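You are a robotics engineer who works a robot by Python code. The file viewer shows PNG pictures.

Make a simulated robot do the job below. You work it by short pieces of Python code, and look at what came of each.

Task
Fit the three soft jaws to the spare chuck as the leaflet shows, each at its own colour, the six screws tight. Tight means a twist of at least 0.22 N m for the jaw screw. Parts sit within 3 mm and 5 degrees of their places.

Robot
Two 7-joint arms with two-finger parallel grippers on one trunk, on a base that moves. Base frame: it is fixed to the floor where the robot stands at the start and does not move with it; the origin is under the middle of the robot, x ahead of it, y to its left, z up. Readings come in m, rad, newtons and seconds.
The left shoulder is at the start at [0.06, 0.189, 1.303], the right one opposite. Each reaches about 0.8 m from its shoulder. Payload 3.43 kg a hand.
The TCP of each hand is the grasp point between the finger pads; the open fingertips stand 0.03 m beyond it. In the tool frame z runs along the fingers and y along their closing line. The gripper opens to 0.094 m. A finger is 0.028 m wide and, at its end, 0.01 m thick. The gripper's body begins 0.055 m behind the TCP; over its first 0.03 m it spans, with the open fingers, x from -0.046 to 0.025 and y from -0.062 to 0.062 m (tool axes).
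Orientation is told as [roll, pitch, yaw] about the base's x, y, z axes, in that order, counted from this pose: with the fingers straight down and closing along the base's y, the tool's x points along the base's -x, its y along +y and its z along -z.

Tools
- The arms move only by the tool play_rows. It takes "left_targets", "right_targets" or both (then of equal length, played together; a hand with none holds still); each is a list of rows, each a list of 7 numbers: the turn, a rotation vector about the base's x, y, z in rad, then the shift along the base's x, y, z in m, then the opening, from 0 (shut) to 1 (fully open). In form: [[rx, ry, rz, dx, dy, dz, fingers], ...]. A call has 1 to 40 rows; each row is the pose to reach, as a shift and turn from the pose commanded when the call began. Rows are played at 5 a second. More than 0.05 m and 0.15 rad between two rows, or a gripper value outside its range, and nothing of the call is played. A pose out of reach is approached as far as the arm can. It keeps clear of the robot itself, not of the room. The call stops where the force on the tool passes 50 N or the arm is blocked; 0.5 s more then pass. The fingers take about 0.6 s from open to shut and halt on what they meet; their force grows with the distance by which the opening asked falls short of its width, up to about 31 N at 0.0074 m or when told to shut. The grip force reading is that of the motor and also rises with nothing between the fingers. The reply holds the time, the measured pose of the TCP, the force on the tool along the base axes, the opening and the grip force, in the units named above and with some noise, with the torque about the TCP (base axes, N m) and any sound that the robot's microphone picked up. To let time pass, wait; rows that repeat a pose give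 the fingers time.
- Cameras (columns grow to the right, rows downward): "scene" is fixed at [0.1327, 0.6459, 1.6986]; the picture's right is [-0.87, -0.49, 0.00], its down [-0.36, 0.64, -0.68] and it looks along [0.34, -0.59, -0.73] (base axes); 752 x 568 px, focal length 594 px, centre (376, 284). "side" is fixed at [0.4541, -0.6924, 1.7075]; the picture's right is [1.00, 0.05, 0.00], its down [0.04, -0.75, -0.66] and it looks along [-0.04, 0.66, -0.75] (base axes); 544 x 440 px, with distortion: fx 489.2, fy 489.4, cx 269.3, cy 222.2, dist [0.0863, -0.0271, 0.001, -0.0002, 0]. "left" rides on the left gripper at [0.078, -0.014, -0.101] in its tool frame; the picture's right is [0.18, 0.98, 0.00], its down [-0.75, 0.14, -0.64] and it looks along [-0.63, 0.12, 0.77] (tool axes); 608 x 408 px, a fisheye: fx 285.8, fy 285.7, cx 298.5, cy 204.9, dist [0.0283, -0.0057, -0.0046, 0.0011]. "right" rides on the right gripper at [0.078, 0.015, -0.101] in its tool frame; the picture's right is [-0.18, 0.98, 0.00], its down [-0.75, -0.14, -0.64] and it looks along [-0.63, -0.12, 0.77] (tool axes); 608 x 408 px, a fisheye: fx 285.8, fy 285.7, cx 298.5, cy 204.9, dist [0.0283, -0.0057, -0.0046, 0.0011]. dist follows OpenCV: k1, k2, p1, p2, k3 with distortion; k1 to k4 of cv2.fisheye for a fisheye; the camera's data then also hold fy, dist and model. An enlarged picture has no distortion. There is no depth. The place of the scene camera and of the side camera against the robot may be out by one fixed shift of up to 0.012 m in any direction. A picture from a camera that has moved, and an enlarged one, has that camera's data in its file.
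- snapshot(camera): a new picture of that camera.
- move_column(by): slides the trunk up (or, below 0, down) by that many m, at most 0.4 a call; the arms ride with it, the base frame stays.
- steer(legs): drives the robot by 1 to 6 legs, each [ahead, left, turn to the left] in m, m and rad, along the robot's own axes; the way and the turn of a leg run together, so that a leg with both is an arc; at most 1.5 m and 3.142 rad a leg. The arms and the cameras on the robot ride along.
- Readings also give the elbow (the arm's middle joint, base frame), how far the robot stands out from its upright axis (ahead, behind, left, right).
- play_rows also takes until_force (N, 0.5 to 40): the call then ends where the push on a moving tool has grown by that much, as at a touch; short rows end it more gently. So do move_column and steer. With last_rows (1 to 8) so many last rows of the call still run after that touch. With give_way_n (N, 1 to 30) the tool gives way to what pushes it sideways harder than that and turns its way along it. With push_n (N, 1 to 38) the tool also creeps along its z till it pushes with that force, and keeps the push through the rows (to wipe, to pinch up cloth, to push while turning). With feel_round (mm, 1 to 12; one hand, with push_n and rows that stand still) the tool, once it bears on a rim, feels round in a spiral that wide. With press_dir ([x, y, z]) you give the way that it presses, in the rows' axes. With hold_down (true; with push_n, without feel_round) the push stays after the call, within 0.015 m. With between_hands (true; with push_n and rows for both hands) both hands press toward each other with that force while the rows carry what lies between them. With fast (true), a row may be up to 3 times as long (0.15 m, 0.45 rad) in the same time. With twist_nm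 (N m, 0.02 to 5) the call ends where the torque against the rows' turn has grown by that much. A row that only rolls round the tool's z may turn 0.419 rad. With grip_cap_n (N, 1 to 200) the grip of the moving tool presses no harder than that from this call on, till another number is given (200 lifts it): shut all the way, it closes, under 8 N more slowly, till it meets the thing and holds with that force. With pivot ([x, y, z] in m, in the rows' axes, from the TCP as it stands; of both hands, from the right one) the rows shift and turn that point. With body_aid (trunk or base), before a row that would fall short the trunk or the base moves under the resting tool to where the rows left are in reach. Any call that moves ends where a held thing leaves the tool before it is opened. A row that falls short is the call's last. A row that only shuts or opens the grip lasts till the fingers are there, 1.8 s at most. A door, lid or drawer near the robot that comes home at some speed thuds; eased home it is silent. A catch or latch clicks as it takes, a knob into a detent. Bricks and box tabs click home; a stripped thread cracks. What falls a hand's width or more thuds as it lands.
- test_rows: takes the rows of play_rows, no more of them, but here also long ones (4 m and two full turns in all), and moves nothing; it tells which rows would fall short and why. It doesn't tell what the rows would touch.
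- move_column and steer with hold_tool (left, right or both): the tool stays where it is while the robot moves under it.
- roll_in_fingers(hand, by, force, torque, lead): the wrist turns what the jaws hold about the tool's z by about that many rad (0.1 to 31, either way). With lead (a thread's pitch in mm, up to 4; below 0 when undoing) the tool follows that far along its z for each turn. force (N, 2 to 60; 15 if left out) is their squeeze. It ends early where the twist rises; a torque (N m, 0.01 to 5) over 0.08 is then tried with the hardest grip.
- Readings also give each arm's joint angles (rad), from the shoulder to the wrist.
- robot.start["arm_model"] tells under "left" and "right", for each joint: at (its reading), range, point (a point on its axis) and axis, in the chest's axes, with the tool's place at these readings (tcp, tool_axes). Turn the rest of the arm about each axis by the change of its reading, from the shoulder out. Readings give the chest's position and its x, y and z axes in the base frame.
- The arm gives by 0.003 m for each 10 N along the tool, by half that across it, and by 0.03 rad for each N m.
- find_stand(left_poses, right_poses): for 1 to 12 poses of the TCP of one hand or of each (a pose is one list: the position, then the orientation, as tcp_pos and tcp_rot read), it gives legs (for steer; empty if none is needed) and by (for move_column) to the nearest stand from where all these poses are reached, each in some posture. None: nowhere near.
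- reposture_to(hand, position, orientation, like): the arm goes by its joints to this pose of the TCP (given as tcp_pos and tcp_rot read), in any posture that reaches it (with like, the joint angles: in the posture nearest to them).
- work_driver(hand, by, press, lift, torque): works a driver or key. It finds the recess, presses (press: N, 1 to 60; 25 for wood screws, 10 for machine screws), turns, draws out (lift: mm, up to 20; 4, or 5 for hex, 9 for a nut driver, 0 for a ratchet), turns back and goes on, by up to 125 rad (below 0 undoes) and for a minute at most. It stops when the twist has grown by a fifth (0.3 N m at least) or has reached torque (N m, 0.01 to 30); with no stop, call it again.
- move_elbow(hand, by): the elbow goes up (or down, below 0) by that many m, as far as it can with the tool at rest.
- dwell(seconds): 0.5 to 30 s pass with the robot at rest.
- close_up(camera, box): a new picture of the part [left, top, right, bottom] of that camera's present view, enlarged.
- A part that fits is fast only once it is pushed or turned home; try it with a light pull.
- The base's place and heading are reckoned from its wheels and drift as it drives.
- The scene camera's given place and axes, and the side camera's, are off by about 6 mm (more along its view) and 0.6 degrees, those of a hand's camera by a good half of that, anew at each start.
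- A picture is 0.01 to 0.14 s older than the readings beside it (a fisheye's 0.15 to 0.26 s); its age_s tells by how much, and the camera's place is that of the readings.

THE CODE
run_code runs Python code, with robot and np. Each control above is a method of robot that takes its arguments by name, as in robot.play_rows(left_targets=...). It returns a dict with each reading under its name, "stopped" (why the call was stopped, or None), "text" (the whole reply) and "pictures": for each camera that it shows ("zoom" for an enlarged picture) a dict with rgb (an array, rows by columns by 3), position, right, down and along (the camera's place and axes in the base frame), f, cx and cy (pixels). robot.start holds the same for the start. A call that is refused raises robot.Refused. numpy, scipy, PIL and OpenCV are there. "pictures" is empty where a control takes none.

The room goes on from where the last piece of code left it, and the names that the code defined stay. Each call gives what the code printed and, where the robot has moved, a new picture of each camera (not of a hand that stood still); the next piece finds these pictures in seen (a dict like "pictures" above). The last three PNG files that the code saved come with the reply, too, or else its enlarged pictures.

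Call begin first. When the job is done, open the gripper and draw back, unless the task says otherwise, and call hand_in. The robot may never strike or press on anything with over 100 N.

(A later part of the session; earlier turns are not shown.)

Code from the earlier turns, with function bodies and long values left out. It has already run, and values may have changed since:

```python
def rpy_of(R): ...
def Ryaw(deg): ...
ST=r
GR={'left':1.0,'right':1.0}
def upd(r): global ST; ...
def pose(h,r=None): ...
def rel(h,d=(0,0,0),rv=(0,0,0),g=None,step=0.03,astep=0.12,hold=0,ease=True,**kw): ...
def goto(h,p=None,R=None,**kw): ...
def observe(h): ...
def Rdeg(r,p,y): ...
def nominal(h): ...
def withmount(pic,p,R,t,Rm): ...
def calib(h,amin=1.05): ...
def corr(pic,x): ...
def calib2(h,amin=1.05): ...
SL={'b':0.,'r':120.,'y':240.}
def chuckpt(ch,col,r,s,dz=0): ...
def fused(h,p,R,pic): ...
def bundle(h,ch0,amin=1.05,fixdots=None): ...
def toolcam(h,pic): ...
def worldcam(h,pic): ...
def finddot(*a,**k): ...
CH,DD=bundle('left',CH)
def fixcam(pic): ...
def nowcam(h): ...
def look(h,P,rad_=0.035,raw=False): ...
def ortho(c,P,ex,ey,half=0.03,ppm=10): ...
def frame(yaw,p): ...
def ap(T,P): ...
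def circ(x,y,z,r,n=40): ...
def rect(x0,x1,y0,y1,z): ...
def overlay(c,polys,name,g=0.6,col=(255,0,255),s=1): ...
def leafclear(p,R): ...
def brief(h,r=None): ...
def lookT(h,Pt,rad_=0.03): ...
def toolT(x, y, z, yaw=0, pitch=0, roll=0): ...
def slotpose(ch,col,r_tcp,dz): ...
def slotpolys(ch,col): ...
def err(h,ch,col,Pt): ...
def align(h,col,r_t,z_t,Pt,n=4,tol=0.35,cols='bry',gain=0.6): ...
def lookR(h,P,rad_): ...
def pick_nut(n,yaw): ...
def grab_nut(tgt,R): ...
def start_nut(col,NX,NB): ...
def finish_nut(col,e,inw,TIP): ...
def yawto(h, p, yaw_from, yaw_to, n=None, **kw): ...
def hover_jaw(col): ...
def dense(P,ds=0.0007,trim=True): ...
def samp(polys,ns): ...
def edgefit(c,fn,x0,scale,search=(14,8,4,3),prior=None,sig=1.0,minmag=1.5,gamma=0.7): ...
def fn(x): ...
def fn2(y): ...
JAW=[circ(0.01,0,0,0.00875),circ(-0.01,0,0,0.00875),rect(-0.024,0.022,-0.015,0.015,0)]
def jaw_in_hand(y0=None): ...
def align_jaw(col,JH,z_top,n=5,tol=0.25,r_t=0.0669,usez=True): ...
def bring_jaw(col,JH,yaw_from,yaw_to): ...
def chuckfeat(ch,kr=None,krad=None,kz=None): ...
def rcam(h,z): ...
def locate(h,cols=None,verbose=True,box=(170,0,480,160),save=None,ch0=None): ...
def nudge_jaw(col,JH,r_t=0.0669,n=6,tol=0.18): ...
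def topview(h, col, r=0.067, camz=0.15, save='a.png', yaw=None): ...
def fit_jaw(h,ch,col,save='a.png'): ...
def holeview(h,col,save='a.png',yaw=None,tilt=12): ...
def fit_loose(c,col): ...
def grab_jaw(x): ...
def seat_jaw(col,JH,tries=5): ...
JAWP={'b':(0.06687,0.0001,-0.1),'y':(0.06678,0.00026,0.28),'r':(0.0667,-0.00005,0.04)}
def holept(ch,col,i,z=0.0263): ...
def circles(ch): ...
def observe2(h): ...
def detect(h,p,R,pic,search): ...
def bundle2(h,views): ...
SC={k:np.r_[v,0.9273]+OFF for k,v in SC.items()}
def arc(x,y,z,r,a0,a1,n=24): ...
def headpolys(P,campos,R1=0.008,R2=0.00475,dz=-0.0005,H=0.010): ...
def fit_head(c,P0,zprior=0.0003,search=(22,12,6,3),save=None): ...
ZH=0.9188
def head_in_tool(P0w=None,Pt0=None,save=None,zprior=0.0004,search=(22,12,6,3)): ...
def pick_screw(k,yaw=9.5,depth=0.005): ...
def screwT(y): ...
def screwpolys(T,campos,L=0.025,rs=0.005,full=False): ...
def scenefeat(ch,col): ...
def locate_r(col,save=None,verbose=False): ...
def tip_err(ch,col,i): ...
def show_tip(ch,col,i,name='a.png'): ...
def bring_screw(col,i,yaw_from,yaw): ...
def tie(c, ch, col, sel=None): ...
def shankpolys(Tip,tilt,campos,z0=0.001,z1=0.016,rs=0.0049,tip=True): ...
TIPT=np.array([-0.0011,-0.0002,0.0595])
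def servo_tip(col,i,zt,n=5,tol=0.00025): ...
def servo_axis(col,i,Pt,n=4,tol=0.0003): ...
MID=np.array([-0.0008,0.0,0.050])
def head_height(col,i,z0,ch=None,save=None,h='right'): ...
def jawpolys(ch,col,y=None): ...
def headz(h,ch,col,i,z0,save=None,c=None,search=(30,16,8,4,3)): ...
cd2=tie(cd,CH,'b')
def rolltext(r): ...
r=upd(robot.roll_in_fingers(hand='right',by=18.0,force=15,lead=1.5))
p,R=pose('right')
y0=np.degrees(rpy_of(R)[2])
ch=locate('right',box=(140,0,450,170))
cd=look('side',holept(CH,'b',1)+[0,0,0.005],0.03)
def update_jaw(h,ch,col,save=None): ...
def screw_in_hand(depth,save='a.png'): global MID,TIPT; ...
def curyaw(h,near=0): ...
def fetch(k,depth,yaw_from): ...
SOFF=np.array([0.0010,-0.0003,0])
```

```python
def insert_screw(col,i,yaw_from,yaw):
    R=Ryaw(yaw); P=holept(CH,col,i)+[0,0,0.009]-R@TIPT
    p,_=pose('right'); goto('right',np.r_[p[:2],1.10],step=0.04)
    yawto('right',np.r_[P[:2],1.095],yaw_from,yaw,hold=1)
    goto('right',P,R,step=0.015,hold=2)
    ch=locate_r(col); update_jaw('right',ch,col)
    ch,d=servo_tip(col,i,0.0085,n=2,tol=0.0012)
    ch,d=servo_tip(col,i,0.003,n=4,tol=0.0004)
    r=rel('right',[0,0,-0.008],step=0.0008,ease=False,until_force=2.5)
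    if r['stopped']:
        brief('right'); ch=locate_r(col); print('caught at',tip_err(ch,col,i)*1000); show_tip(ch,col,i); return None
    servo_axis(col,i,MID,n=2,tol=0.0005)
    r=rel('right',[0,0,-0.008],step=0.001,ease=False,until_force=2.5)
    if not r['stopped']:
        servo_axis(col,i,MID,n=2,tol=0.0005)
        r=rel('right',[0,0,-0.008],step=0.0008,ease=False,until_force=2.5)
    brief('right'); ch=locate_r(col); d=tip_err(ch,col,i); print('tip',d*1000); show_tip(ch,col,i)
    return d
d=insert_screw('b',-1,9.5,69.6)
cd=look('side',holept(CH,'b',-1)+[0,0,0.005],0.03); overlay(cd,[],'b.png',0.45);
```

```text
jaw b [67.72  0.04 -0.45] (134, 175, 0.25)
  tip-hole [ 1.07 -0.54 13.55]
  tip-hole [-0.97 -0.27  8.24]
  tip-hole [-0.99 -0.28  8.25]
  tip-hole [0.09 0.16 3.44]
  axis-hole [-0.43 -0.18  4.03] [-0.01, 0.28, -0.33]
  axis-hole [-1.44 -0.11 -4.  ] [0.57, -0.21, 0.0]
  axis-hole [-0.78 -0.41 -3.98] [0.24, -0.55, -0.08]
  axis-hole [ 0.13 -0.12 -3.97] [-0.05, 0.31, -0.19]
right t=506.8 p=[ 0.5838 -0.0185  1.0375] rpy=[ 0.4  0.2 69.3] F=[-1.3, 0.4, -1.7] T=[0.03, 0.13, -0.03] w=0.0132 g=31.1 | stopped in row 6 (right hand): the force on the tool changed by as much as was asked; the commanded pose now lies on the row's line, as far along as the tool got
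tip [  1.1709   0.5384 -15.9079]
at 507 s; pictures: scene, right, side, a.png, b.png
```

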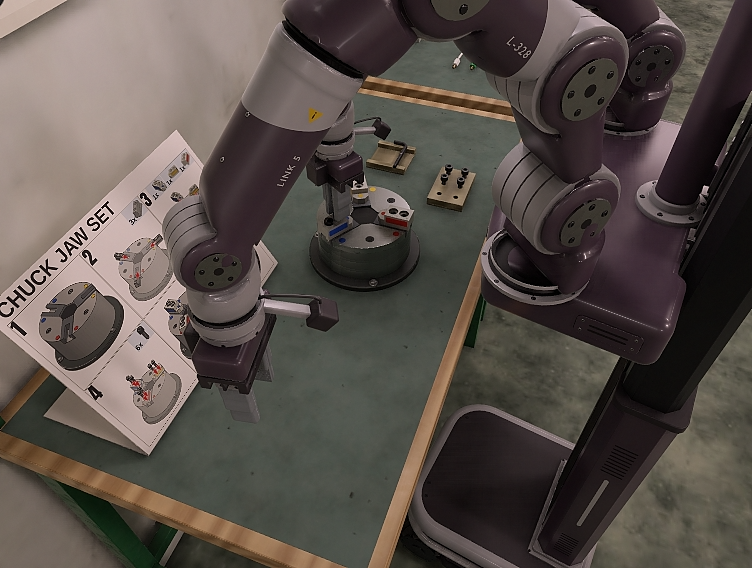

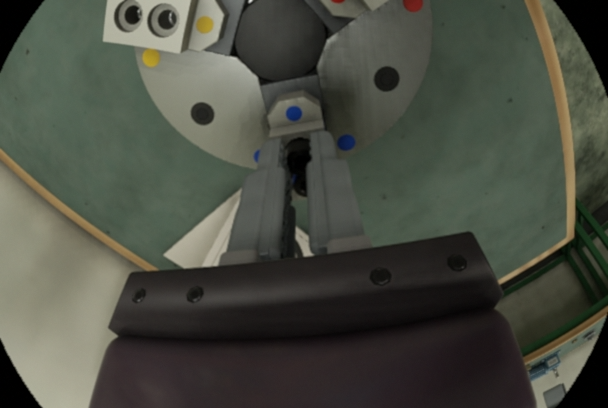

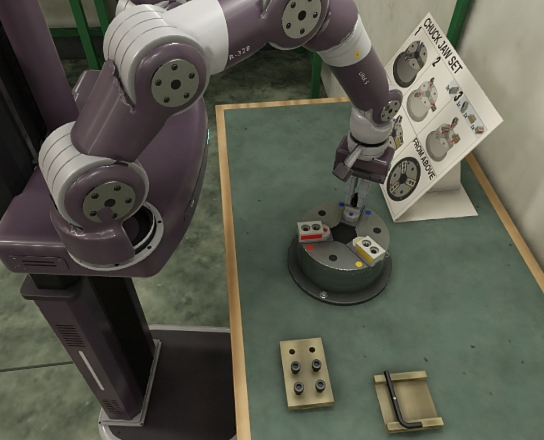

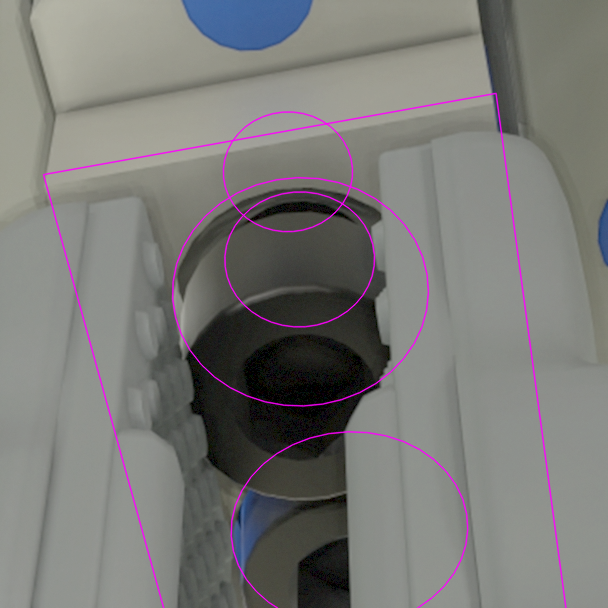

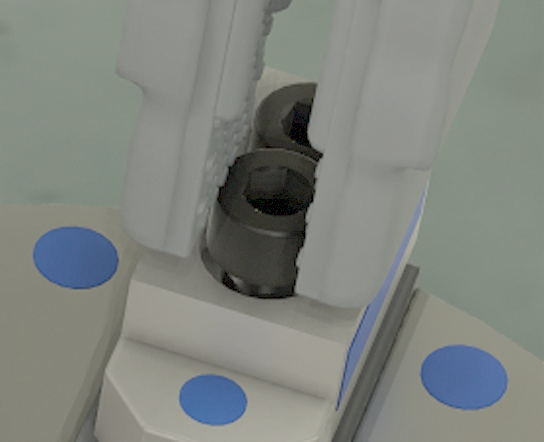

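```python
def servo_nominal(col,i,Pt,n=4,tol=0.0004,r0=0.0667):
    for k in range(n+1):
        ch=locate_r(col); p,R=pose('right'); d=p+R@Pt-chuckpt(ch,col,r0+0.01*i,0,0.0263); print('  axis-nominal',np.round(d*1000,2),ST['right_mean force'])
        if k==n or np.linalg.norm(d[:2])<tol: break
        rel('right',np.r_[-d[:2]*0.7,0],step=0.002,hold=1)
    return ch,d
AX=np.array([0,0.0003,0.03])
ch,d=servo_nominal('b',-1,AX)
rel('right',g=0.25,hold=2); brief('right')
ch=locate_r('b'); update_jaw('right',ch,'b')
print(headz('right',ch,'b',-1,0.012,'a.png'))
p,R=pose('right'); print('tips',(p+R@AX-holept(ch,'b',-1))*1000)
```

```text
axis-nominal [0.6  1.19 8.7 ] [-1.27, -0.11, -0.83]
  axis-nominal [0.24 0.59 8.69] [-0.47, 0.77, -0.09]
  axis-nominal [-0.01 -0.09  8.72] [-0.16, 0.74, -0.3]
right t=510.9 p=[ 0.5817 -0.0196  1.0374] rpy=[ 0.3  0.1 69.3] F=[-0.14, 0.36, 0.0] T=[0.01, 0.04, 0.0] w=0.0233 g=0.1
  jaw b [68.09  0.99  0.29] (131, 175, 0.74)
(array([12.34, -0.1 , -0.87]), (47, 48, 0.37))
tips [-0.9745 -1.0451  8.8972]
at 511 s; pictures: scene, right, side, a.png
```

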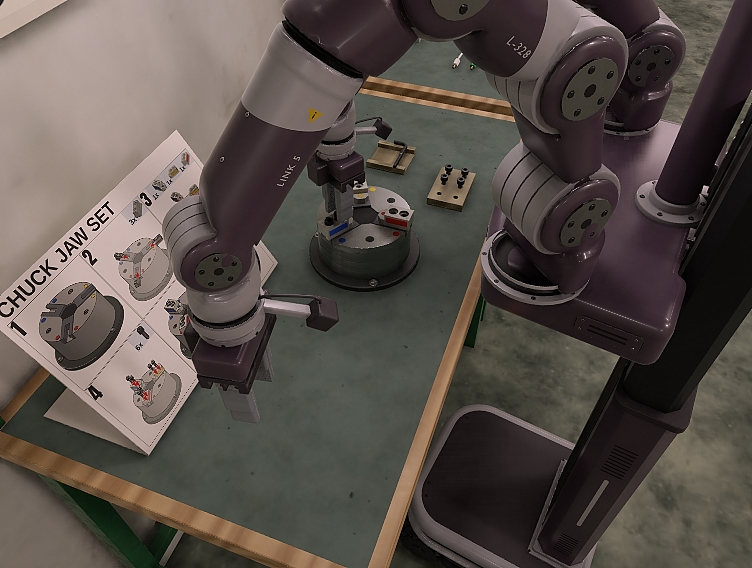

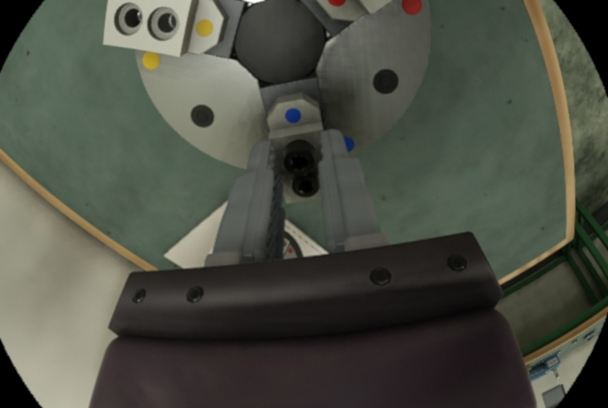

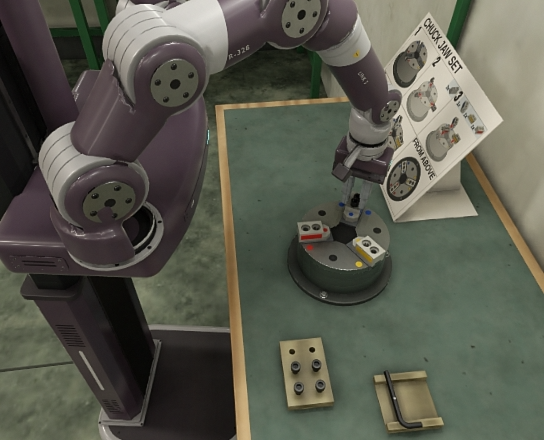

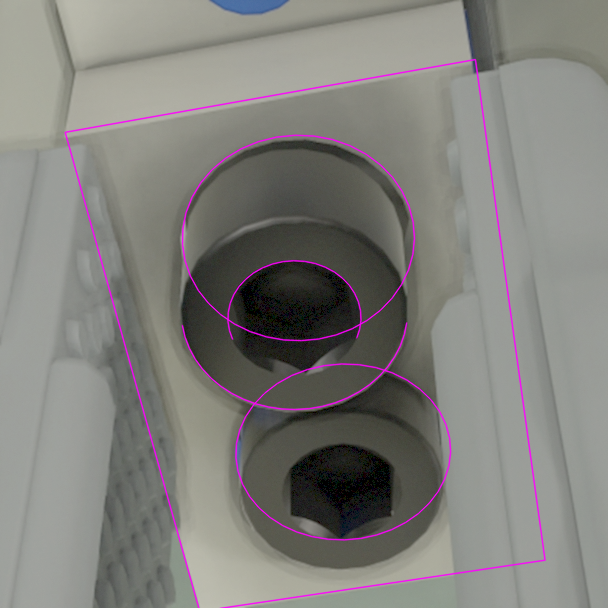

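```python
r=upd(robot.roll_in_fingers(hand='right',by=7.0,force=15,lead=1.5)); brief('right')
GR['right']=r['right_gripper_width']/0.094
def after_roll(col,yaw,zs):
    rel('right',[0,0,0.014],step=0.006)
    p,R=pose('right'); j7=ST['right_joint angles'][6]; y0=curyaw('right',np.degrees(-ST['right_joint angles'][0]-j7)); print(' yaw now',y0)
    P=chuckpt(CH,col,0.075,0,0.0263+0.03+0.025)
    yawto('right',P,y0,yaw); rel('right',g=0.45,hold=2)
    ch=locate('right',box=(140,0,450,170)); update_jaw('right',ch,col)
    c=lookR('right',chuckpt(ch,col,0.067,0,0.03),0.03)
    for i,z0 in zs.items(): print(' head',i,headz('right',ch,col,i,z0,c=c))
    overlay(c,jawpolys(ch,col),'a.png',0.45); return ch
ch=after_roll('b',69.6,{1:0.006,-1:0.010})
cd=look('scene',chuckpt(CH,'b',0.067,0,0.02),0.04); overlay(cd,[],'b.png',0.45);
```

```text
right t=535.5 p=[ 0.5827 -0.019   1.0364] rpy=[ 0.4  0.3 28. ] F=[0.07, 0.04, -0.12] T=[-0.01, -0.01, -0.02] w=0.0226 g=0.0 | fingers rolled: 6.999 / strokes: 4
 yaw now 28.017636181897252
locate [-0.0984  0.2498  1.0566] -0.12 (174, 312, 0.25)
  jaw b [66.99 -0.09 -0.54] (162, 175, 0.23)
 head 1 (array([ 5.8 , -0.02, -0.09]), (44, 48, 0.22))
 head -1 (array([10.49, -0.16, -0.24]), (44, 48, 0.24))
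at 540 s; pictures: scene, right, side, a.png, b.png
```

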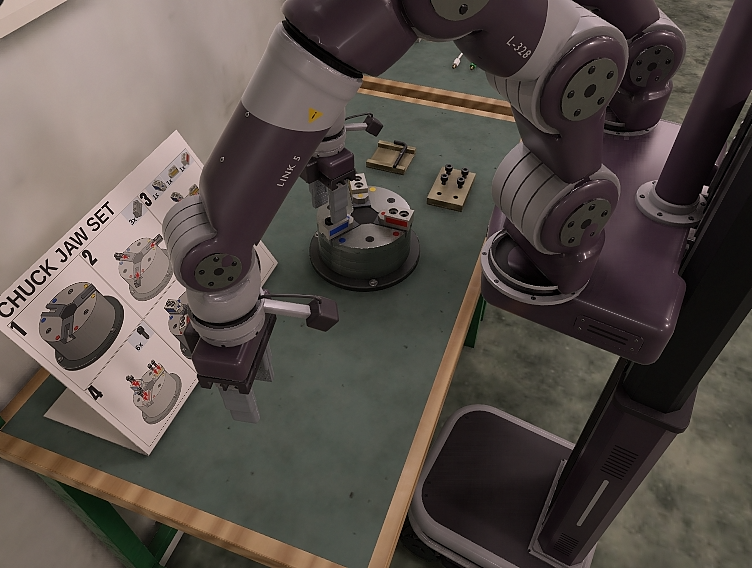

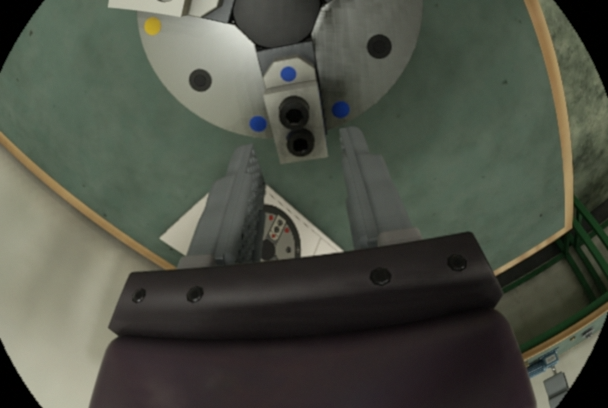

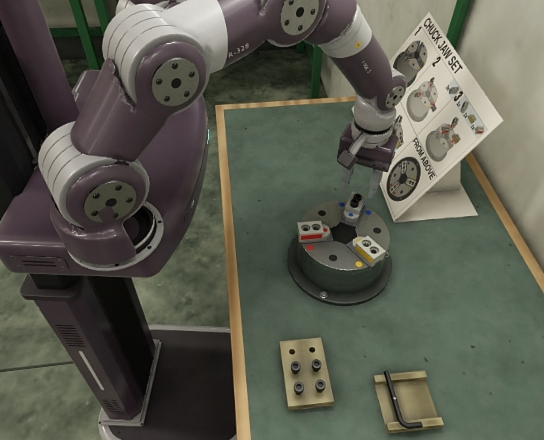

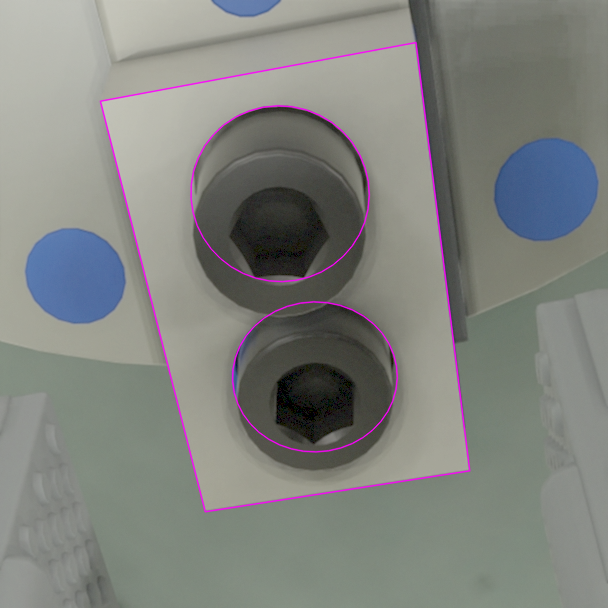

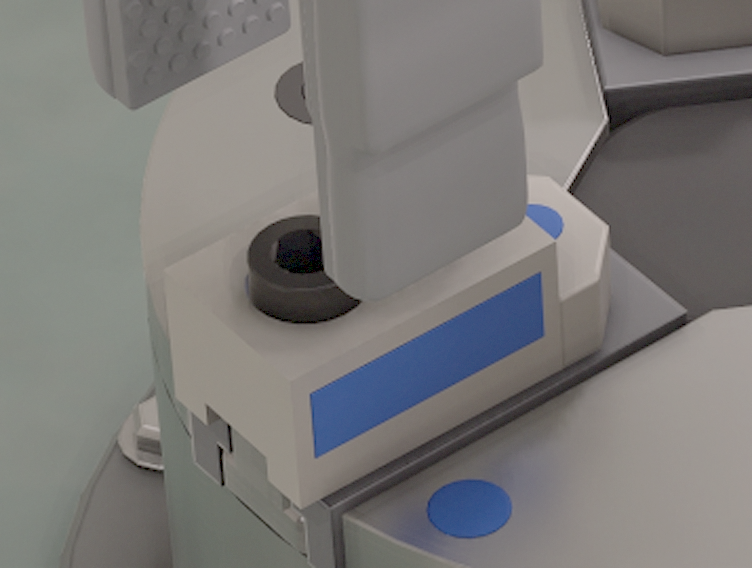

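```python
def pick_screw(k,yaw=9.5,depth=0.005):
    P=np.r_[SC[k][:2],ZH]+SOFF
    goto('right',np.r_[P[:2],0.975],Ryaw(yaw),g=0.28,step=0.025,hold=2)
    goto('right',np.r_[P[:2],0.958],Ryaw(yaw),step=0.01,hold=2)
    t,Pw,q=head_in_tool(P); print(' hover',t*1000,q)
    if q[0]<55 or q[2]>0.6: return None
    tg=np.array([0,0.0005,0.03-depth])
    r=goto('right',np.r_[Pw[:2],ZH+0.03-depth],step=0.005,hold=1,until_force=4)
    if r['stopped']: brief('right'); return None
    for i in range(6):
        upd(robot.dwell(seconds=0.5))
        t,Pw,q=head_in_tool(np.r_[Pw[:2],ZH],search=(20,10,5,3)); print(' low',t*1000,q); e=t-tg
        if i==5 or (abs(e[0])<0.0004 and abs(e[1])<0.0004 and abs(e[2])<0.0007): break
        p,R=pose('right'); rel('right',R@e*0.65,step=0.003,hold=1)
    if q[0]<55 or np.abs(e).max()>0.0015: return None
    rel('right',g=0.0,hold=3); brief('right')
    r=rel('right',[0,0,0.028],step=0.003,until_force=8)
    if r['stopped']: brief('right'); return None
    rel('right',[0,0,0.04],step=0.02,hold=1)
    return t
def fetch(k,depth,yaw_from):
    p,_=pose('right'); goto('right',np.r_[p[:2],1.07],step=0.03)
    P=SC[k]+SOFF; yawto('right',np.r_[P[:2],1.06],yaw_from,9.5)
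    t=pick_screw(k,depth=depth)
    if t is None: print('pick failed'); return None
    y,q=screw_in_hand(0.03-t[2],'b.png')
    return (y,q) if q[0]>70 and q[2]<0.5 else None
res_=fetch(3,0.005,69.6); d=None
if res_: d=insert_screw('y',1,9.5,-50.4)
```

```text
hover [-0.3733 -1.4246 36.7062] (71, 72, 0.23)
 low [ 0.8856  1.6337 21.8896] (72, 72, 0.23)
 low [-0.027  -0.8183 29.9431] (34, 72, 0.83)
 low [ 0.2041  1.5286 21.7761] (72, 72, 0.24)
 low [ 0.7496  1.6366 25.8287] (32, 72, 0.9)
 low [ 0.7807 -0.6943 25.7806] (34, 72, 1.44)
 low [-0.9892  0.6201 22.4789] (69, 72, 0.23)
pick failed
at 554 s; pictures: scene, right, side, 717_zoom.png, 720_zoom.png, 723_zoom.png
```

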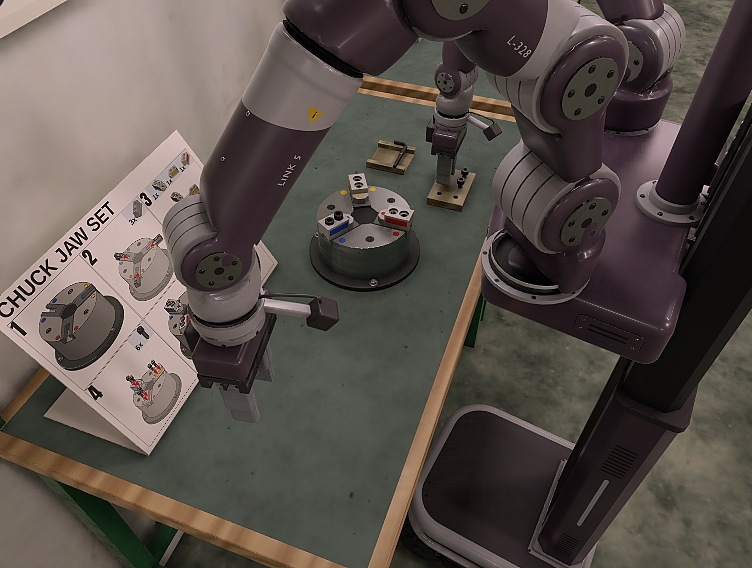

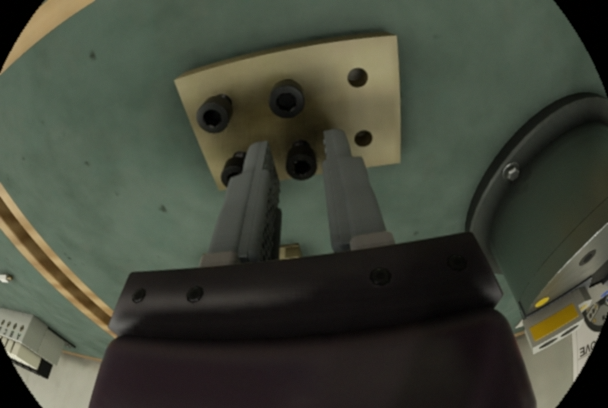

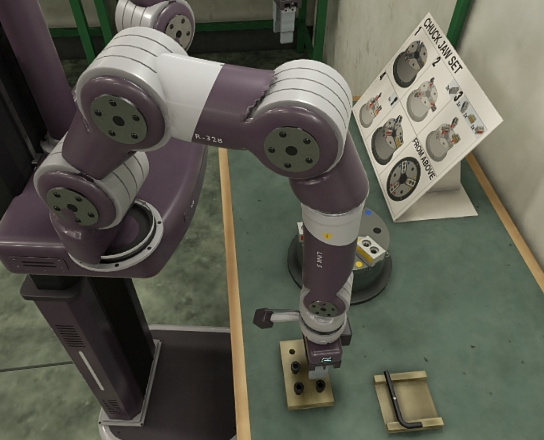

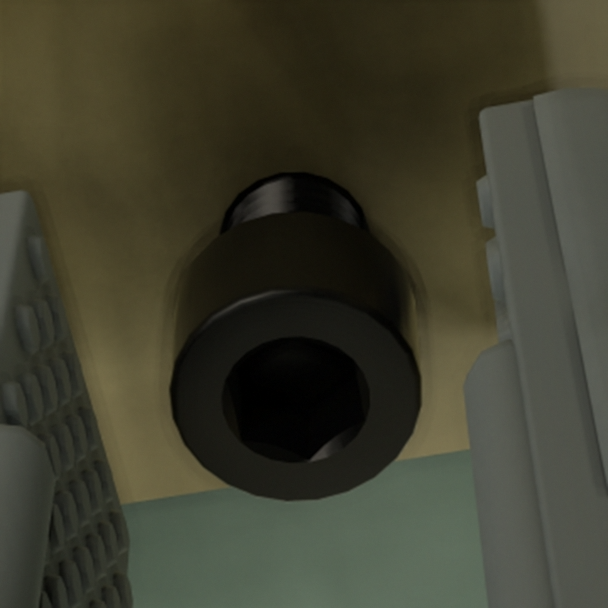

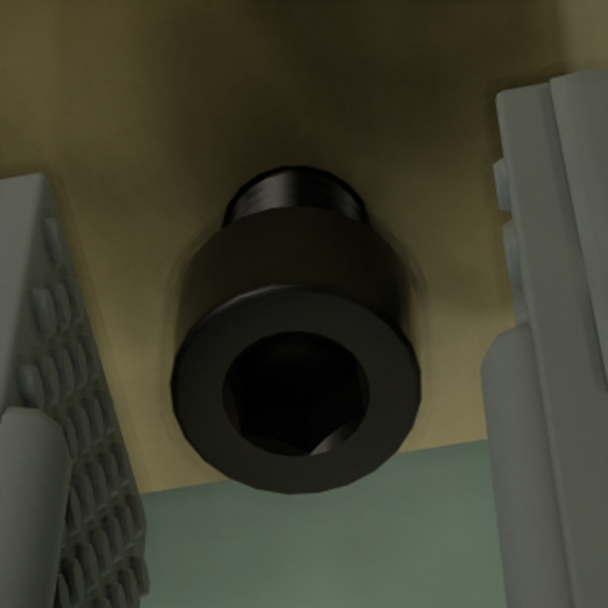

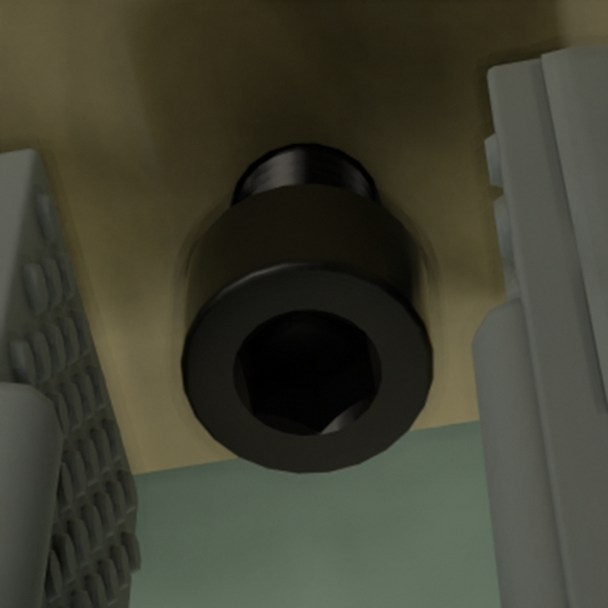

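```python
def head_in_tool(P0w,save=None,zprior=0.0005,search=None):
    p,R=pose('right'); c=lookR('right',P0w+[0,0,-0.006],0.02); best=None
    for dx in (0,-0.0015,0.0015,-0.003,0.003):
        for dy in (0,-0.0015,0.0015):
            try: x,q=fit_head(c,P0w+R@np.array([dx,dy,0]),zprior,search=(16,8,4,3))
            except Exception: continue
            sc=q[0]-20*q[2]
            if np.isfinite(sc) and (best is None or sc>best[0]): best=(sc,x,q)
            if best and best[2][0]>=68 and best[2][2]<0.3: break
        if best and best[2][0]>=68 and best[2][2]<0.3: break
    _,x,q=best
    if save: overlay(c,headpolys(x[:3],c['position'],R2=x[3],H=x[4]),save,0.45)
    return R.T@(x[:3]-p),x[:3],q
brief('right'); print(ST['right_joint angles'],ST['chest position'])
Pw=np.r_[SC[3][:2],ZH]+SOFF; tg=np.array([0,0.0005,0.025])
for i in range(5):
    upd(robot.dwell(seconds=0.5)); t,Pw,q=head_in_tool(np.r_[Pw[:2],ZH]); e=t-tg; print(' low',t*1000,q,Pw,ST['right_tcp_pos'],ST['chest position'])
    if i==4 or (abs(e[0])<0.0004 and abs(e[1])<0.0004 and abs(e[2])<0.0007): break
    p,R=pose('right'); rel('right',R@e*0.65,step=0.003,hold=1)
```

```text
right t=553.7 p=[ 0.5075 -0.3197  0.9434] rpy=[-0.1 -0.1  9.4] F=[0.2, -0.04, -0.24] T=[0.0, 0.02, 0.0] w=0.0268 g=0.1
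[0.178, 0.574, 0.826, 1.682, -0.007, 0.056, -0.332] [0.1518, -0.0786, 1.29]
 low [-0.9538  0.611  22.3974] (71, 72, 0.23) [ 0.5087 -0.3191  0.9209] [0.5078, -0.3198, 0.9433] [0.1518, -0.0787, 1.29]
 low [-0.9241  0.4956 23.9221] (71, 72, 0.2) [ 0.5091 -0.3191  0.9203] [0.5082, -0.3197, 0.9442] [0.1518, -0.0787, 1.29]
 low [-0.4371  0.4336 24.4858] (72, 72, 0.24) [ 0.5095 -0.3199  0.9207] [0.5091, -0.3204, 0.9452] [0.1518, -0.0787, 1.29]
 low [-0.4691  0.428  24.5306] (72, 72, 0.25) [ 0.5095 -0.3199  0.9207] [0.5091, -0.3204, 0.9452] [0.1518, -0.0787, 1.29]
 low [ 0.1836  0.8479 24.7586] (72, 72, 0.24) [ 0.5093 -0.3199  0.9209] [0.5096, -0.3207, 0.9457] [0.1518, -0.0787, 1.29]
at 559 s; pictures: scene, side, 732_zoom.png, 735_zoom.png, 738_zoom.png
```

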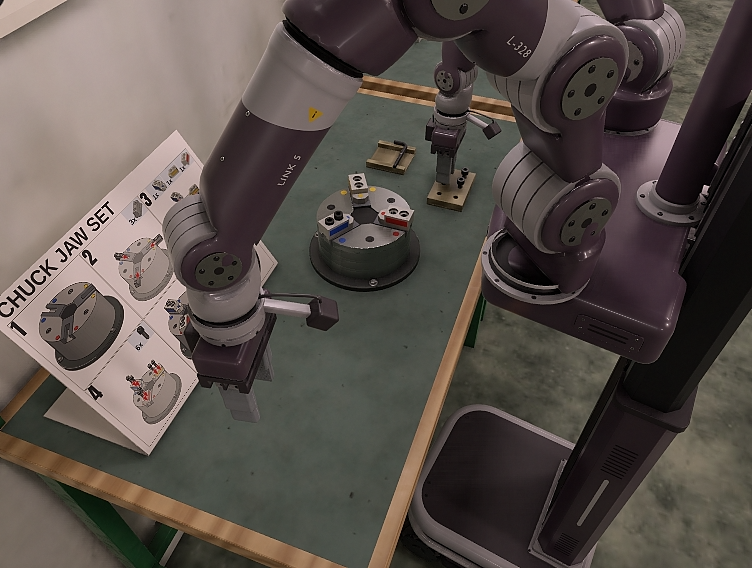

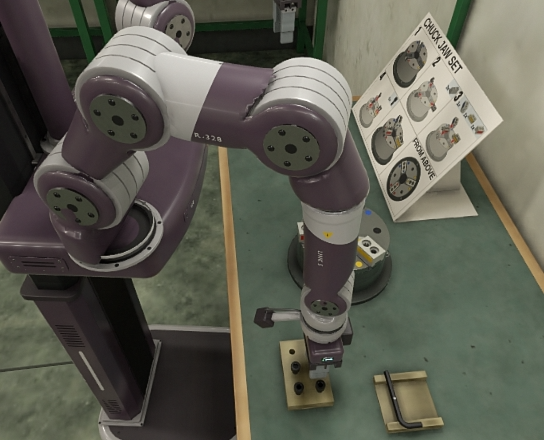

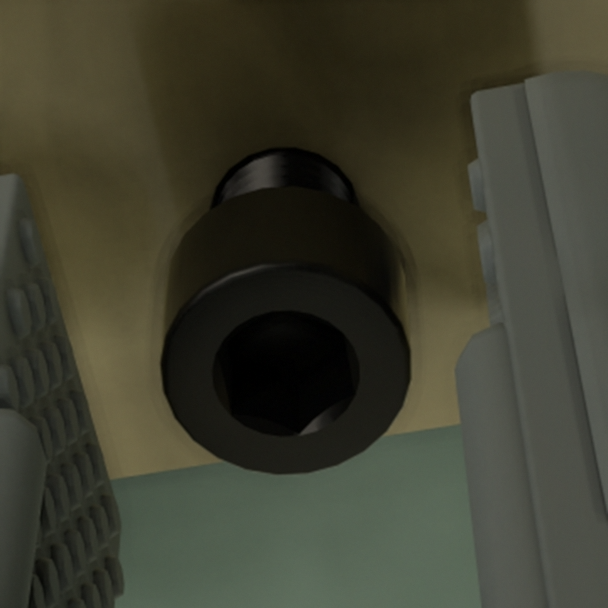

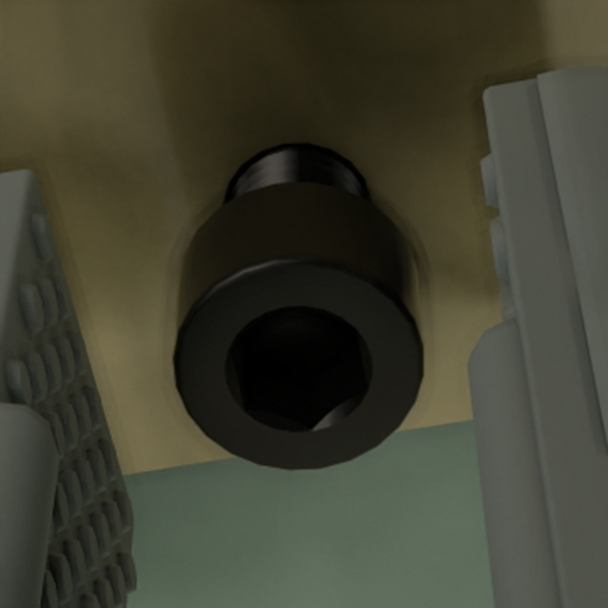

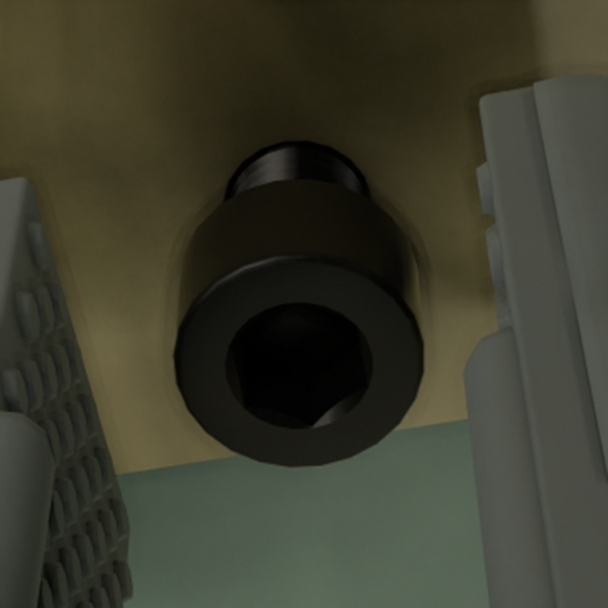

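```python
_hp=headpolys
def headpolys(P,campos,R1=0.00808,R2=0.00475,dz=-0.0005,H=0.010): return _hp(P,campos,R1,R2,dz,H)
ZH=0.9192
def screw_in_hand(depth,save='a.png'):
    global TIPT,MID
    ct,_=lookT('right',[0,0,0.04],0.028)
    f=lambda y:screwpolys(screwT(y),ct['position'],0.0242,0.0049)
    y,q=edgefit(ct,f,[0,0.0005,0.03-depth,0,-1],[1e-3]*3+[1,1],search=(25,14,8,4,3),prior=[0.01,0.01,0.00003,3,3],minmag=1.0,gamma=0.5,sig=1.2)
    T=screwT(y); TIPT=ap(T,[0,0,0.0332])[0]; MID=ap(T,[0,0,0.024])[0]
    print('  screw',np.round(y[:3]*1000,2),np.round(y[3:],1),q,'tip',np.round(TIPT*1000,2)); overlay(ct,f(y),save,0.45); return y,q
def centre_and_grip(Pw,depth):
    tg=np.array([0,0.0005,0.03-depth])
    for i in range(7):
        upd(robot.dwell(seconds=0.5)); t,Pw,q=head_in_tool(np.r_[Pw[:2],ZH]); e=t-tg; print(' low',np.round(t*1000,2),q,Pw)
        if i==6 or (abs(e[0])<0.0004 and abs(e[1])<0.0005 and abs(e[2])<0.0006): break
        p,R=pose('right'); rel('right',R@e*0.7,step=0.003,hold=1)
    if q[0]<60 or np.abs(e).max()>0.0012: return None
    rel('right',g=0.0,hold=3); brief('right')
    r=rel('right',[0,0,0.028],step=0.003,until_force=8)
    if r['stopped']: brief('right'); return None
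    rel('right',[0,0,0.04],step=0.02,hold=1)
    y,q=screw_in_hand(0.03-t[2],'b.png')
    return (y,q) if q[0]>70 and q[2]<0.55 else None
def fetch(k,depth,yaw_from):
    p,_=pose('right'); goto('right',np.r_[p[:2],1.07],step=0.03)
    P=np.r_[SC[k][:2],ZH]+SOFF; yawto('right',np.r_[P[:2],1.06],yaw_from,9.5)
    goto('right',np.r_[P[:2],0.975],Ryaw(9.5),g=0.28,step=0.025,hold=2)
    goto('right',np.r_[P[:2],0.958],Ryaw(9.5),step=0.01,hold=2)
    t,Pw,q=head_in_tool(P); print(' hover',np.round(t*1000,2),q)
    if q[0]<60 or q[2]>0.6: return None
    r=goto('right',np.r_[Pw[:2],ZH+0.03-depth],step=0.005,hold=1,until_force=4)
    if r['stopped']: brief('right'); return None
    return centre_and_grip(Pw,depth)
res_=centre_and_grip(Pw,0.0045); d=None
if res_: d=insert_screw('y',1,9.5,-50.4)
```

```text
low [-0.69  0.73 26.17] (72, 72, 0.24) [ 0.5102 -0.3199  0.9195]
 low [-0.24  0.66 25.78] (72, 72, 0.18) [ 0.5103 -0.3182  0.9181]
right t=561.4 p=[ 0.5103 -0.3187  0.9442] rpy=[-0.1  0.1  9.5] F=[0.18, -0.05, 0.98] T=[0.0, 0.0, -0.02] w=0.0136 g=30.8
  screw [-0.06  0.44 25.78] [-0.4  0.4] (81, 82, 0.25) tip [-0.27  0.66 58.98]
  jaw y [66.83  0.31  0.25] (175, 175, 0.25)
  tip-hole [-0.89 -2.18 13.9 ]
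  tip-hole [-2.01 -0.24  7.8 ]
  tip-hole [-0.46 -0.05  7.92]
  tip-hole [-0.41 -0.02  7.84]
  tip-hole [-0.33 -0.31  3.91]
  tip-hole [ 0.37 -0.62  3.07]
  tip-hole [-0.13 -0.06  3.31]
  axis-hole [0.13 0.67 5.07] [0.02, -0.14, 0.15]
  axis-hole [-0.53  0.7   4.25] [-0.07, -0.64, -0.4]
  axis-hole [ 0.62 -0.47  4.39] [-0.24, -0.01, -0.02]
  axis-hole [ 0.07 -0.89 -4.  ] [-0.11, -0.01, 0.1]
  axis-hole [ 0.15 -0.89 -4.06] [0.17, 0.21, -0.33]
  axis-hole [ 0.3  -0.36 -3.93] [0.22, 0.08, -0.05]
right t=589.4 p=[ 0.6104 -0.1313  1.0363] rpy=[ -0.2  -0.2 -50.6] F=[0.2, -1.8, 0.3] T=[-0.04, 0.02, 0.0] w=0.0136 g=30.8 | stopped in row 6 (right hand): the force on the tool changed by as much as was asked; the commanded pose now lies on the row's line, as far along as the tool got
tip [ -0.1658   0.4647 -16.2957]
at 590 s; pictures: scene, right, side, b.png, a.png
```

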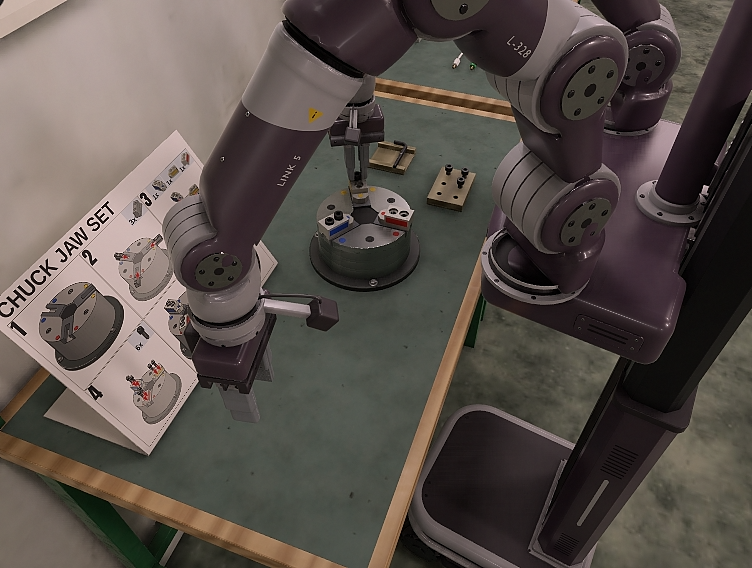

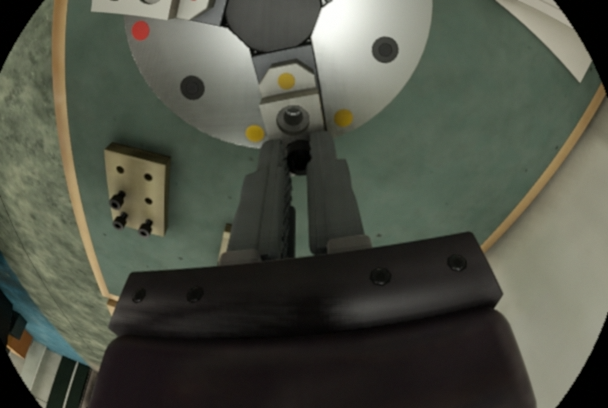

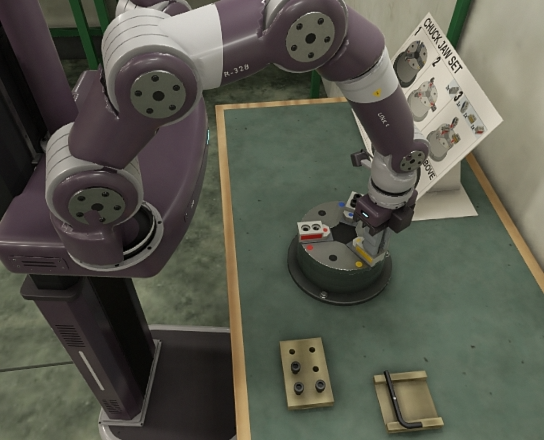

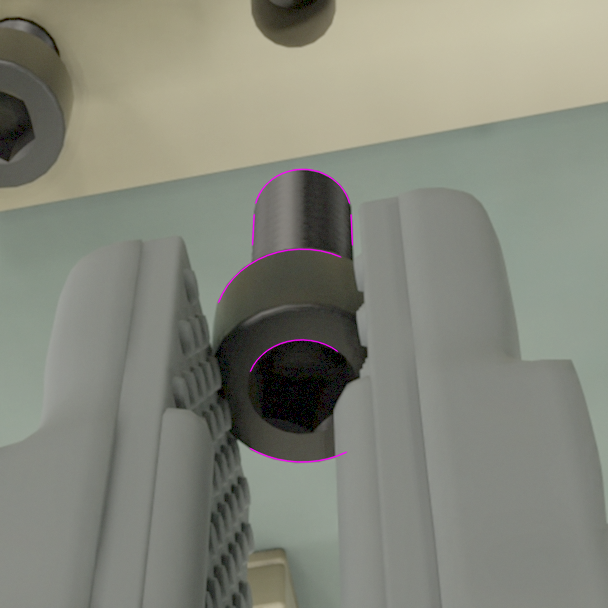

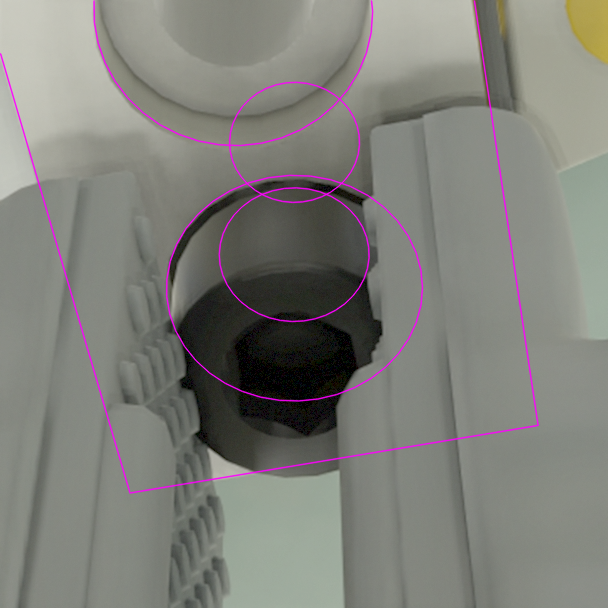

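```python
def run_down(col,i,by):
    ch,d=servo_nominal(col,i,AX,n=3,tol=0.0005)
    print(' tips above jaw',d[2]*1000,'-> end',d[2]*1000-by/6.283*1.5)
    r=upd(robot.roll_in_fingers(hand='right',by=by,force=15,lead=1.5)); brief('right')
    GR['right']=r['right_gripper_width']/0.094
run_down('y',1,25.8)
ch=after_roll('y',-50.4,{1:0.006})
```

```text
axis-nominal [-0.25  0.7   7.67] [-0.08, -1.38, -0.29]
  axis-nominal [-0.49 -0.19  7.57] [0.1, -0.05, -0.36]
  axis-nominal [ 0.18 -0.14  7.69] [-0.09, -0.34, -0.58]
 tips above jaw 7.694613592009736 -> end 1.5351356356194774
right t=654.4 p=[ 0.6113 -0.13    1.0319] rpy=[   0.    -0.6 -130.8] F=[0.33, -0.02, -0.16] T=[-0.01, -0.04, 0.04] w=0.0224 g=0.0 | fingers rolled: 20.246 / strokes: 7
 yaw now -130.8062646283669
locate [ 1.5523 -1.0568  0.3193] -0.03 (170, 312, 0.23)
  jaw y [66.86 -0.04 -0.05] (175, 175, 0.23)
 head 1 (array([ 6.89, -0.32, -0.01]), (44, 48, 0.26))
at 660 s; pictures: scene, right, side, a.png
```

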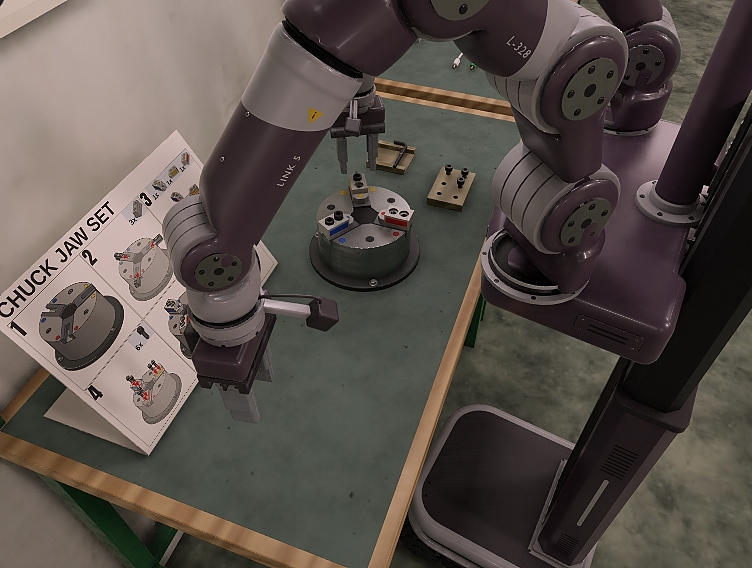

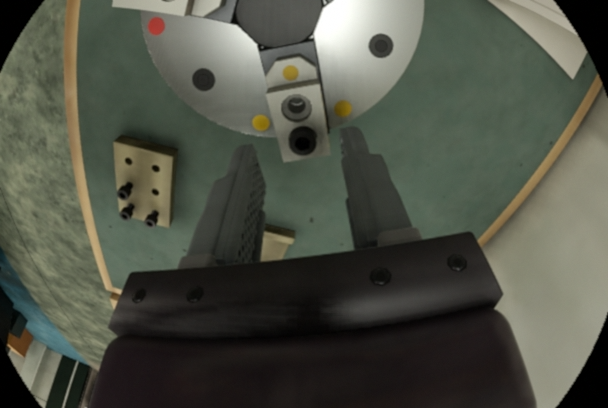

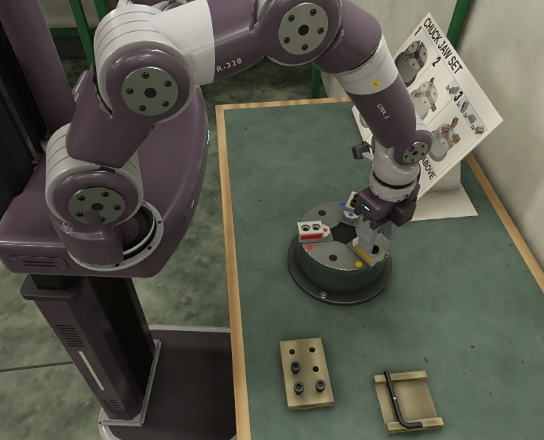

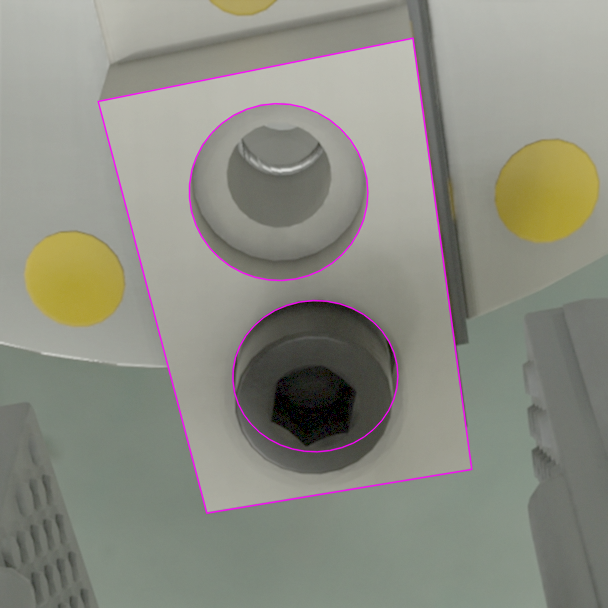

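```python
def regrip_roll(col,i,ztips,by,yaw):
    R=Ryaw(yaw); ch=locate_r(col)
    P=chuckpt(ch,col,0.0667+0.01*i,0,0.0263+ztips+0.010)-R@AX
    goto('right',P,R,g=0.26,step=0.01,hold=2)
    ch,d=servo_nominal(col,i,AX,n=2,tol=0.001)
    r=rel('right',[0,0,ztips-d[2]],step=0.002,hold=1,until_force=3)
    if r['stopped']: brief('right'); return False
    run_down(col,i,by); return True
ok=regrip_roll('y',1,0.003,5.0,-50.4)
ch=after_roll('y',-50.4,{1:0.006})
res_=fetch(4,0.0042,-50.4); d=None
if res_: d=insert_screw('y',-1,9.5,-50.4)
```

```text
axis-nominal [ 0.52  0.24 13.94] [0.01, -0.38, 0.13]
  axis-nominal [0.38 1.11 3.34] [-0.02, 0.33, 0.33]
  axis-nominal [0.22 0.28 3.49] [-0.18, -0.3, 0.24]
 tips above jaw 3.4871528279036834 -> end 2.293455549533478
right t=689.0 p=[ 0.6129 -0.1304  1.0293] rpy=[-0.1 -0.4 23.9] F=[0.4, -0.01, 0.17] T=[-0.01, 0.0, -0.01] w=0.0247 g=0.1 | fingers rolled: 4.992 / strokes: 3
 yaw now 23.892340056955327
locate [1.9202 1.15   0.2008] -0.07 (163, 312, 0.04)
  jaw y [66.91 -0.   -0.02] (175, 175, 0.24)
 head 1 (array([ 5.51, -0.29, -0.04]), (48, 48, 0.28))
 hover [-0.5  -1.5  40.67] (69, 72, 0.24)
 low [ 0.25  1.59 25.13] (68, 72, 0.24) [ 0.4749 -0.3242  0.9201]
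 low [ 0.2   1.57 25.28] (70, 72, 0.24) [ 0.4749 -0.3243  0.9199]
 low [ 0.05  0.64 25.54] (72, 72, 0.24) [ 0.4737 -0.3245  0.9188]
right t=705.7 p=[ 0.4751 -0.3251  0.9445] rpy=[0.  0.1 9.5] F=[-0.2, 0.08, -0.18] T=[0.02, 0.02, 0.01] w=0.0134 g=31.6
  screw [ 0.32  0.45 25.54] [-0.7 -0. ] (81, 82, 0.25) tip [-0.07  0.43 58.74]
  jaw y [66.86  0.01  0.04] (135, 175, 0.24)
  tip-hole [-1.59 -0.1  13.38]
  tip-hole [-0.92  0.02  8.09]
  tip-hole [-0.97 -0.03  8.08]
  tip-hole [ 0.05 -0.04  3.41]
  axis-hole [-0.82  0.3   4.81] [-0.21, -0.06, 0.16]
  axis-hole [-0.08 -0.01  3.92] [0.24, -0.13, -0.1]
  axis-hole [-0.14 -0.73 -3.87] [-0.01, -0.26, -0.29]
  axis-hole [ 0.18 -0.17 -3.76] [-0.16, 0.54, -0.3]
right t=728.9 p=[ 0.6    -0.1162  1.0363] rpy=[ -0.2   0.5 -50.2] F=[-0.9, -1.4, -0.8] T=[-0.03, 0.01, 0.05] w=0.0134 g=30.9 | stopped in row 6 (right hand): the force on the tool changed by as much as was asked; the commanded pose now lies on the row's line, as far along as the tool got
tip [  0.5774  -0.3365 -16.1041]
at 729 s; pictures: scene, right, side, b.png, a.png
```

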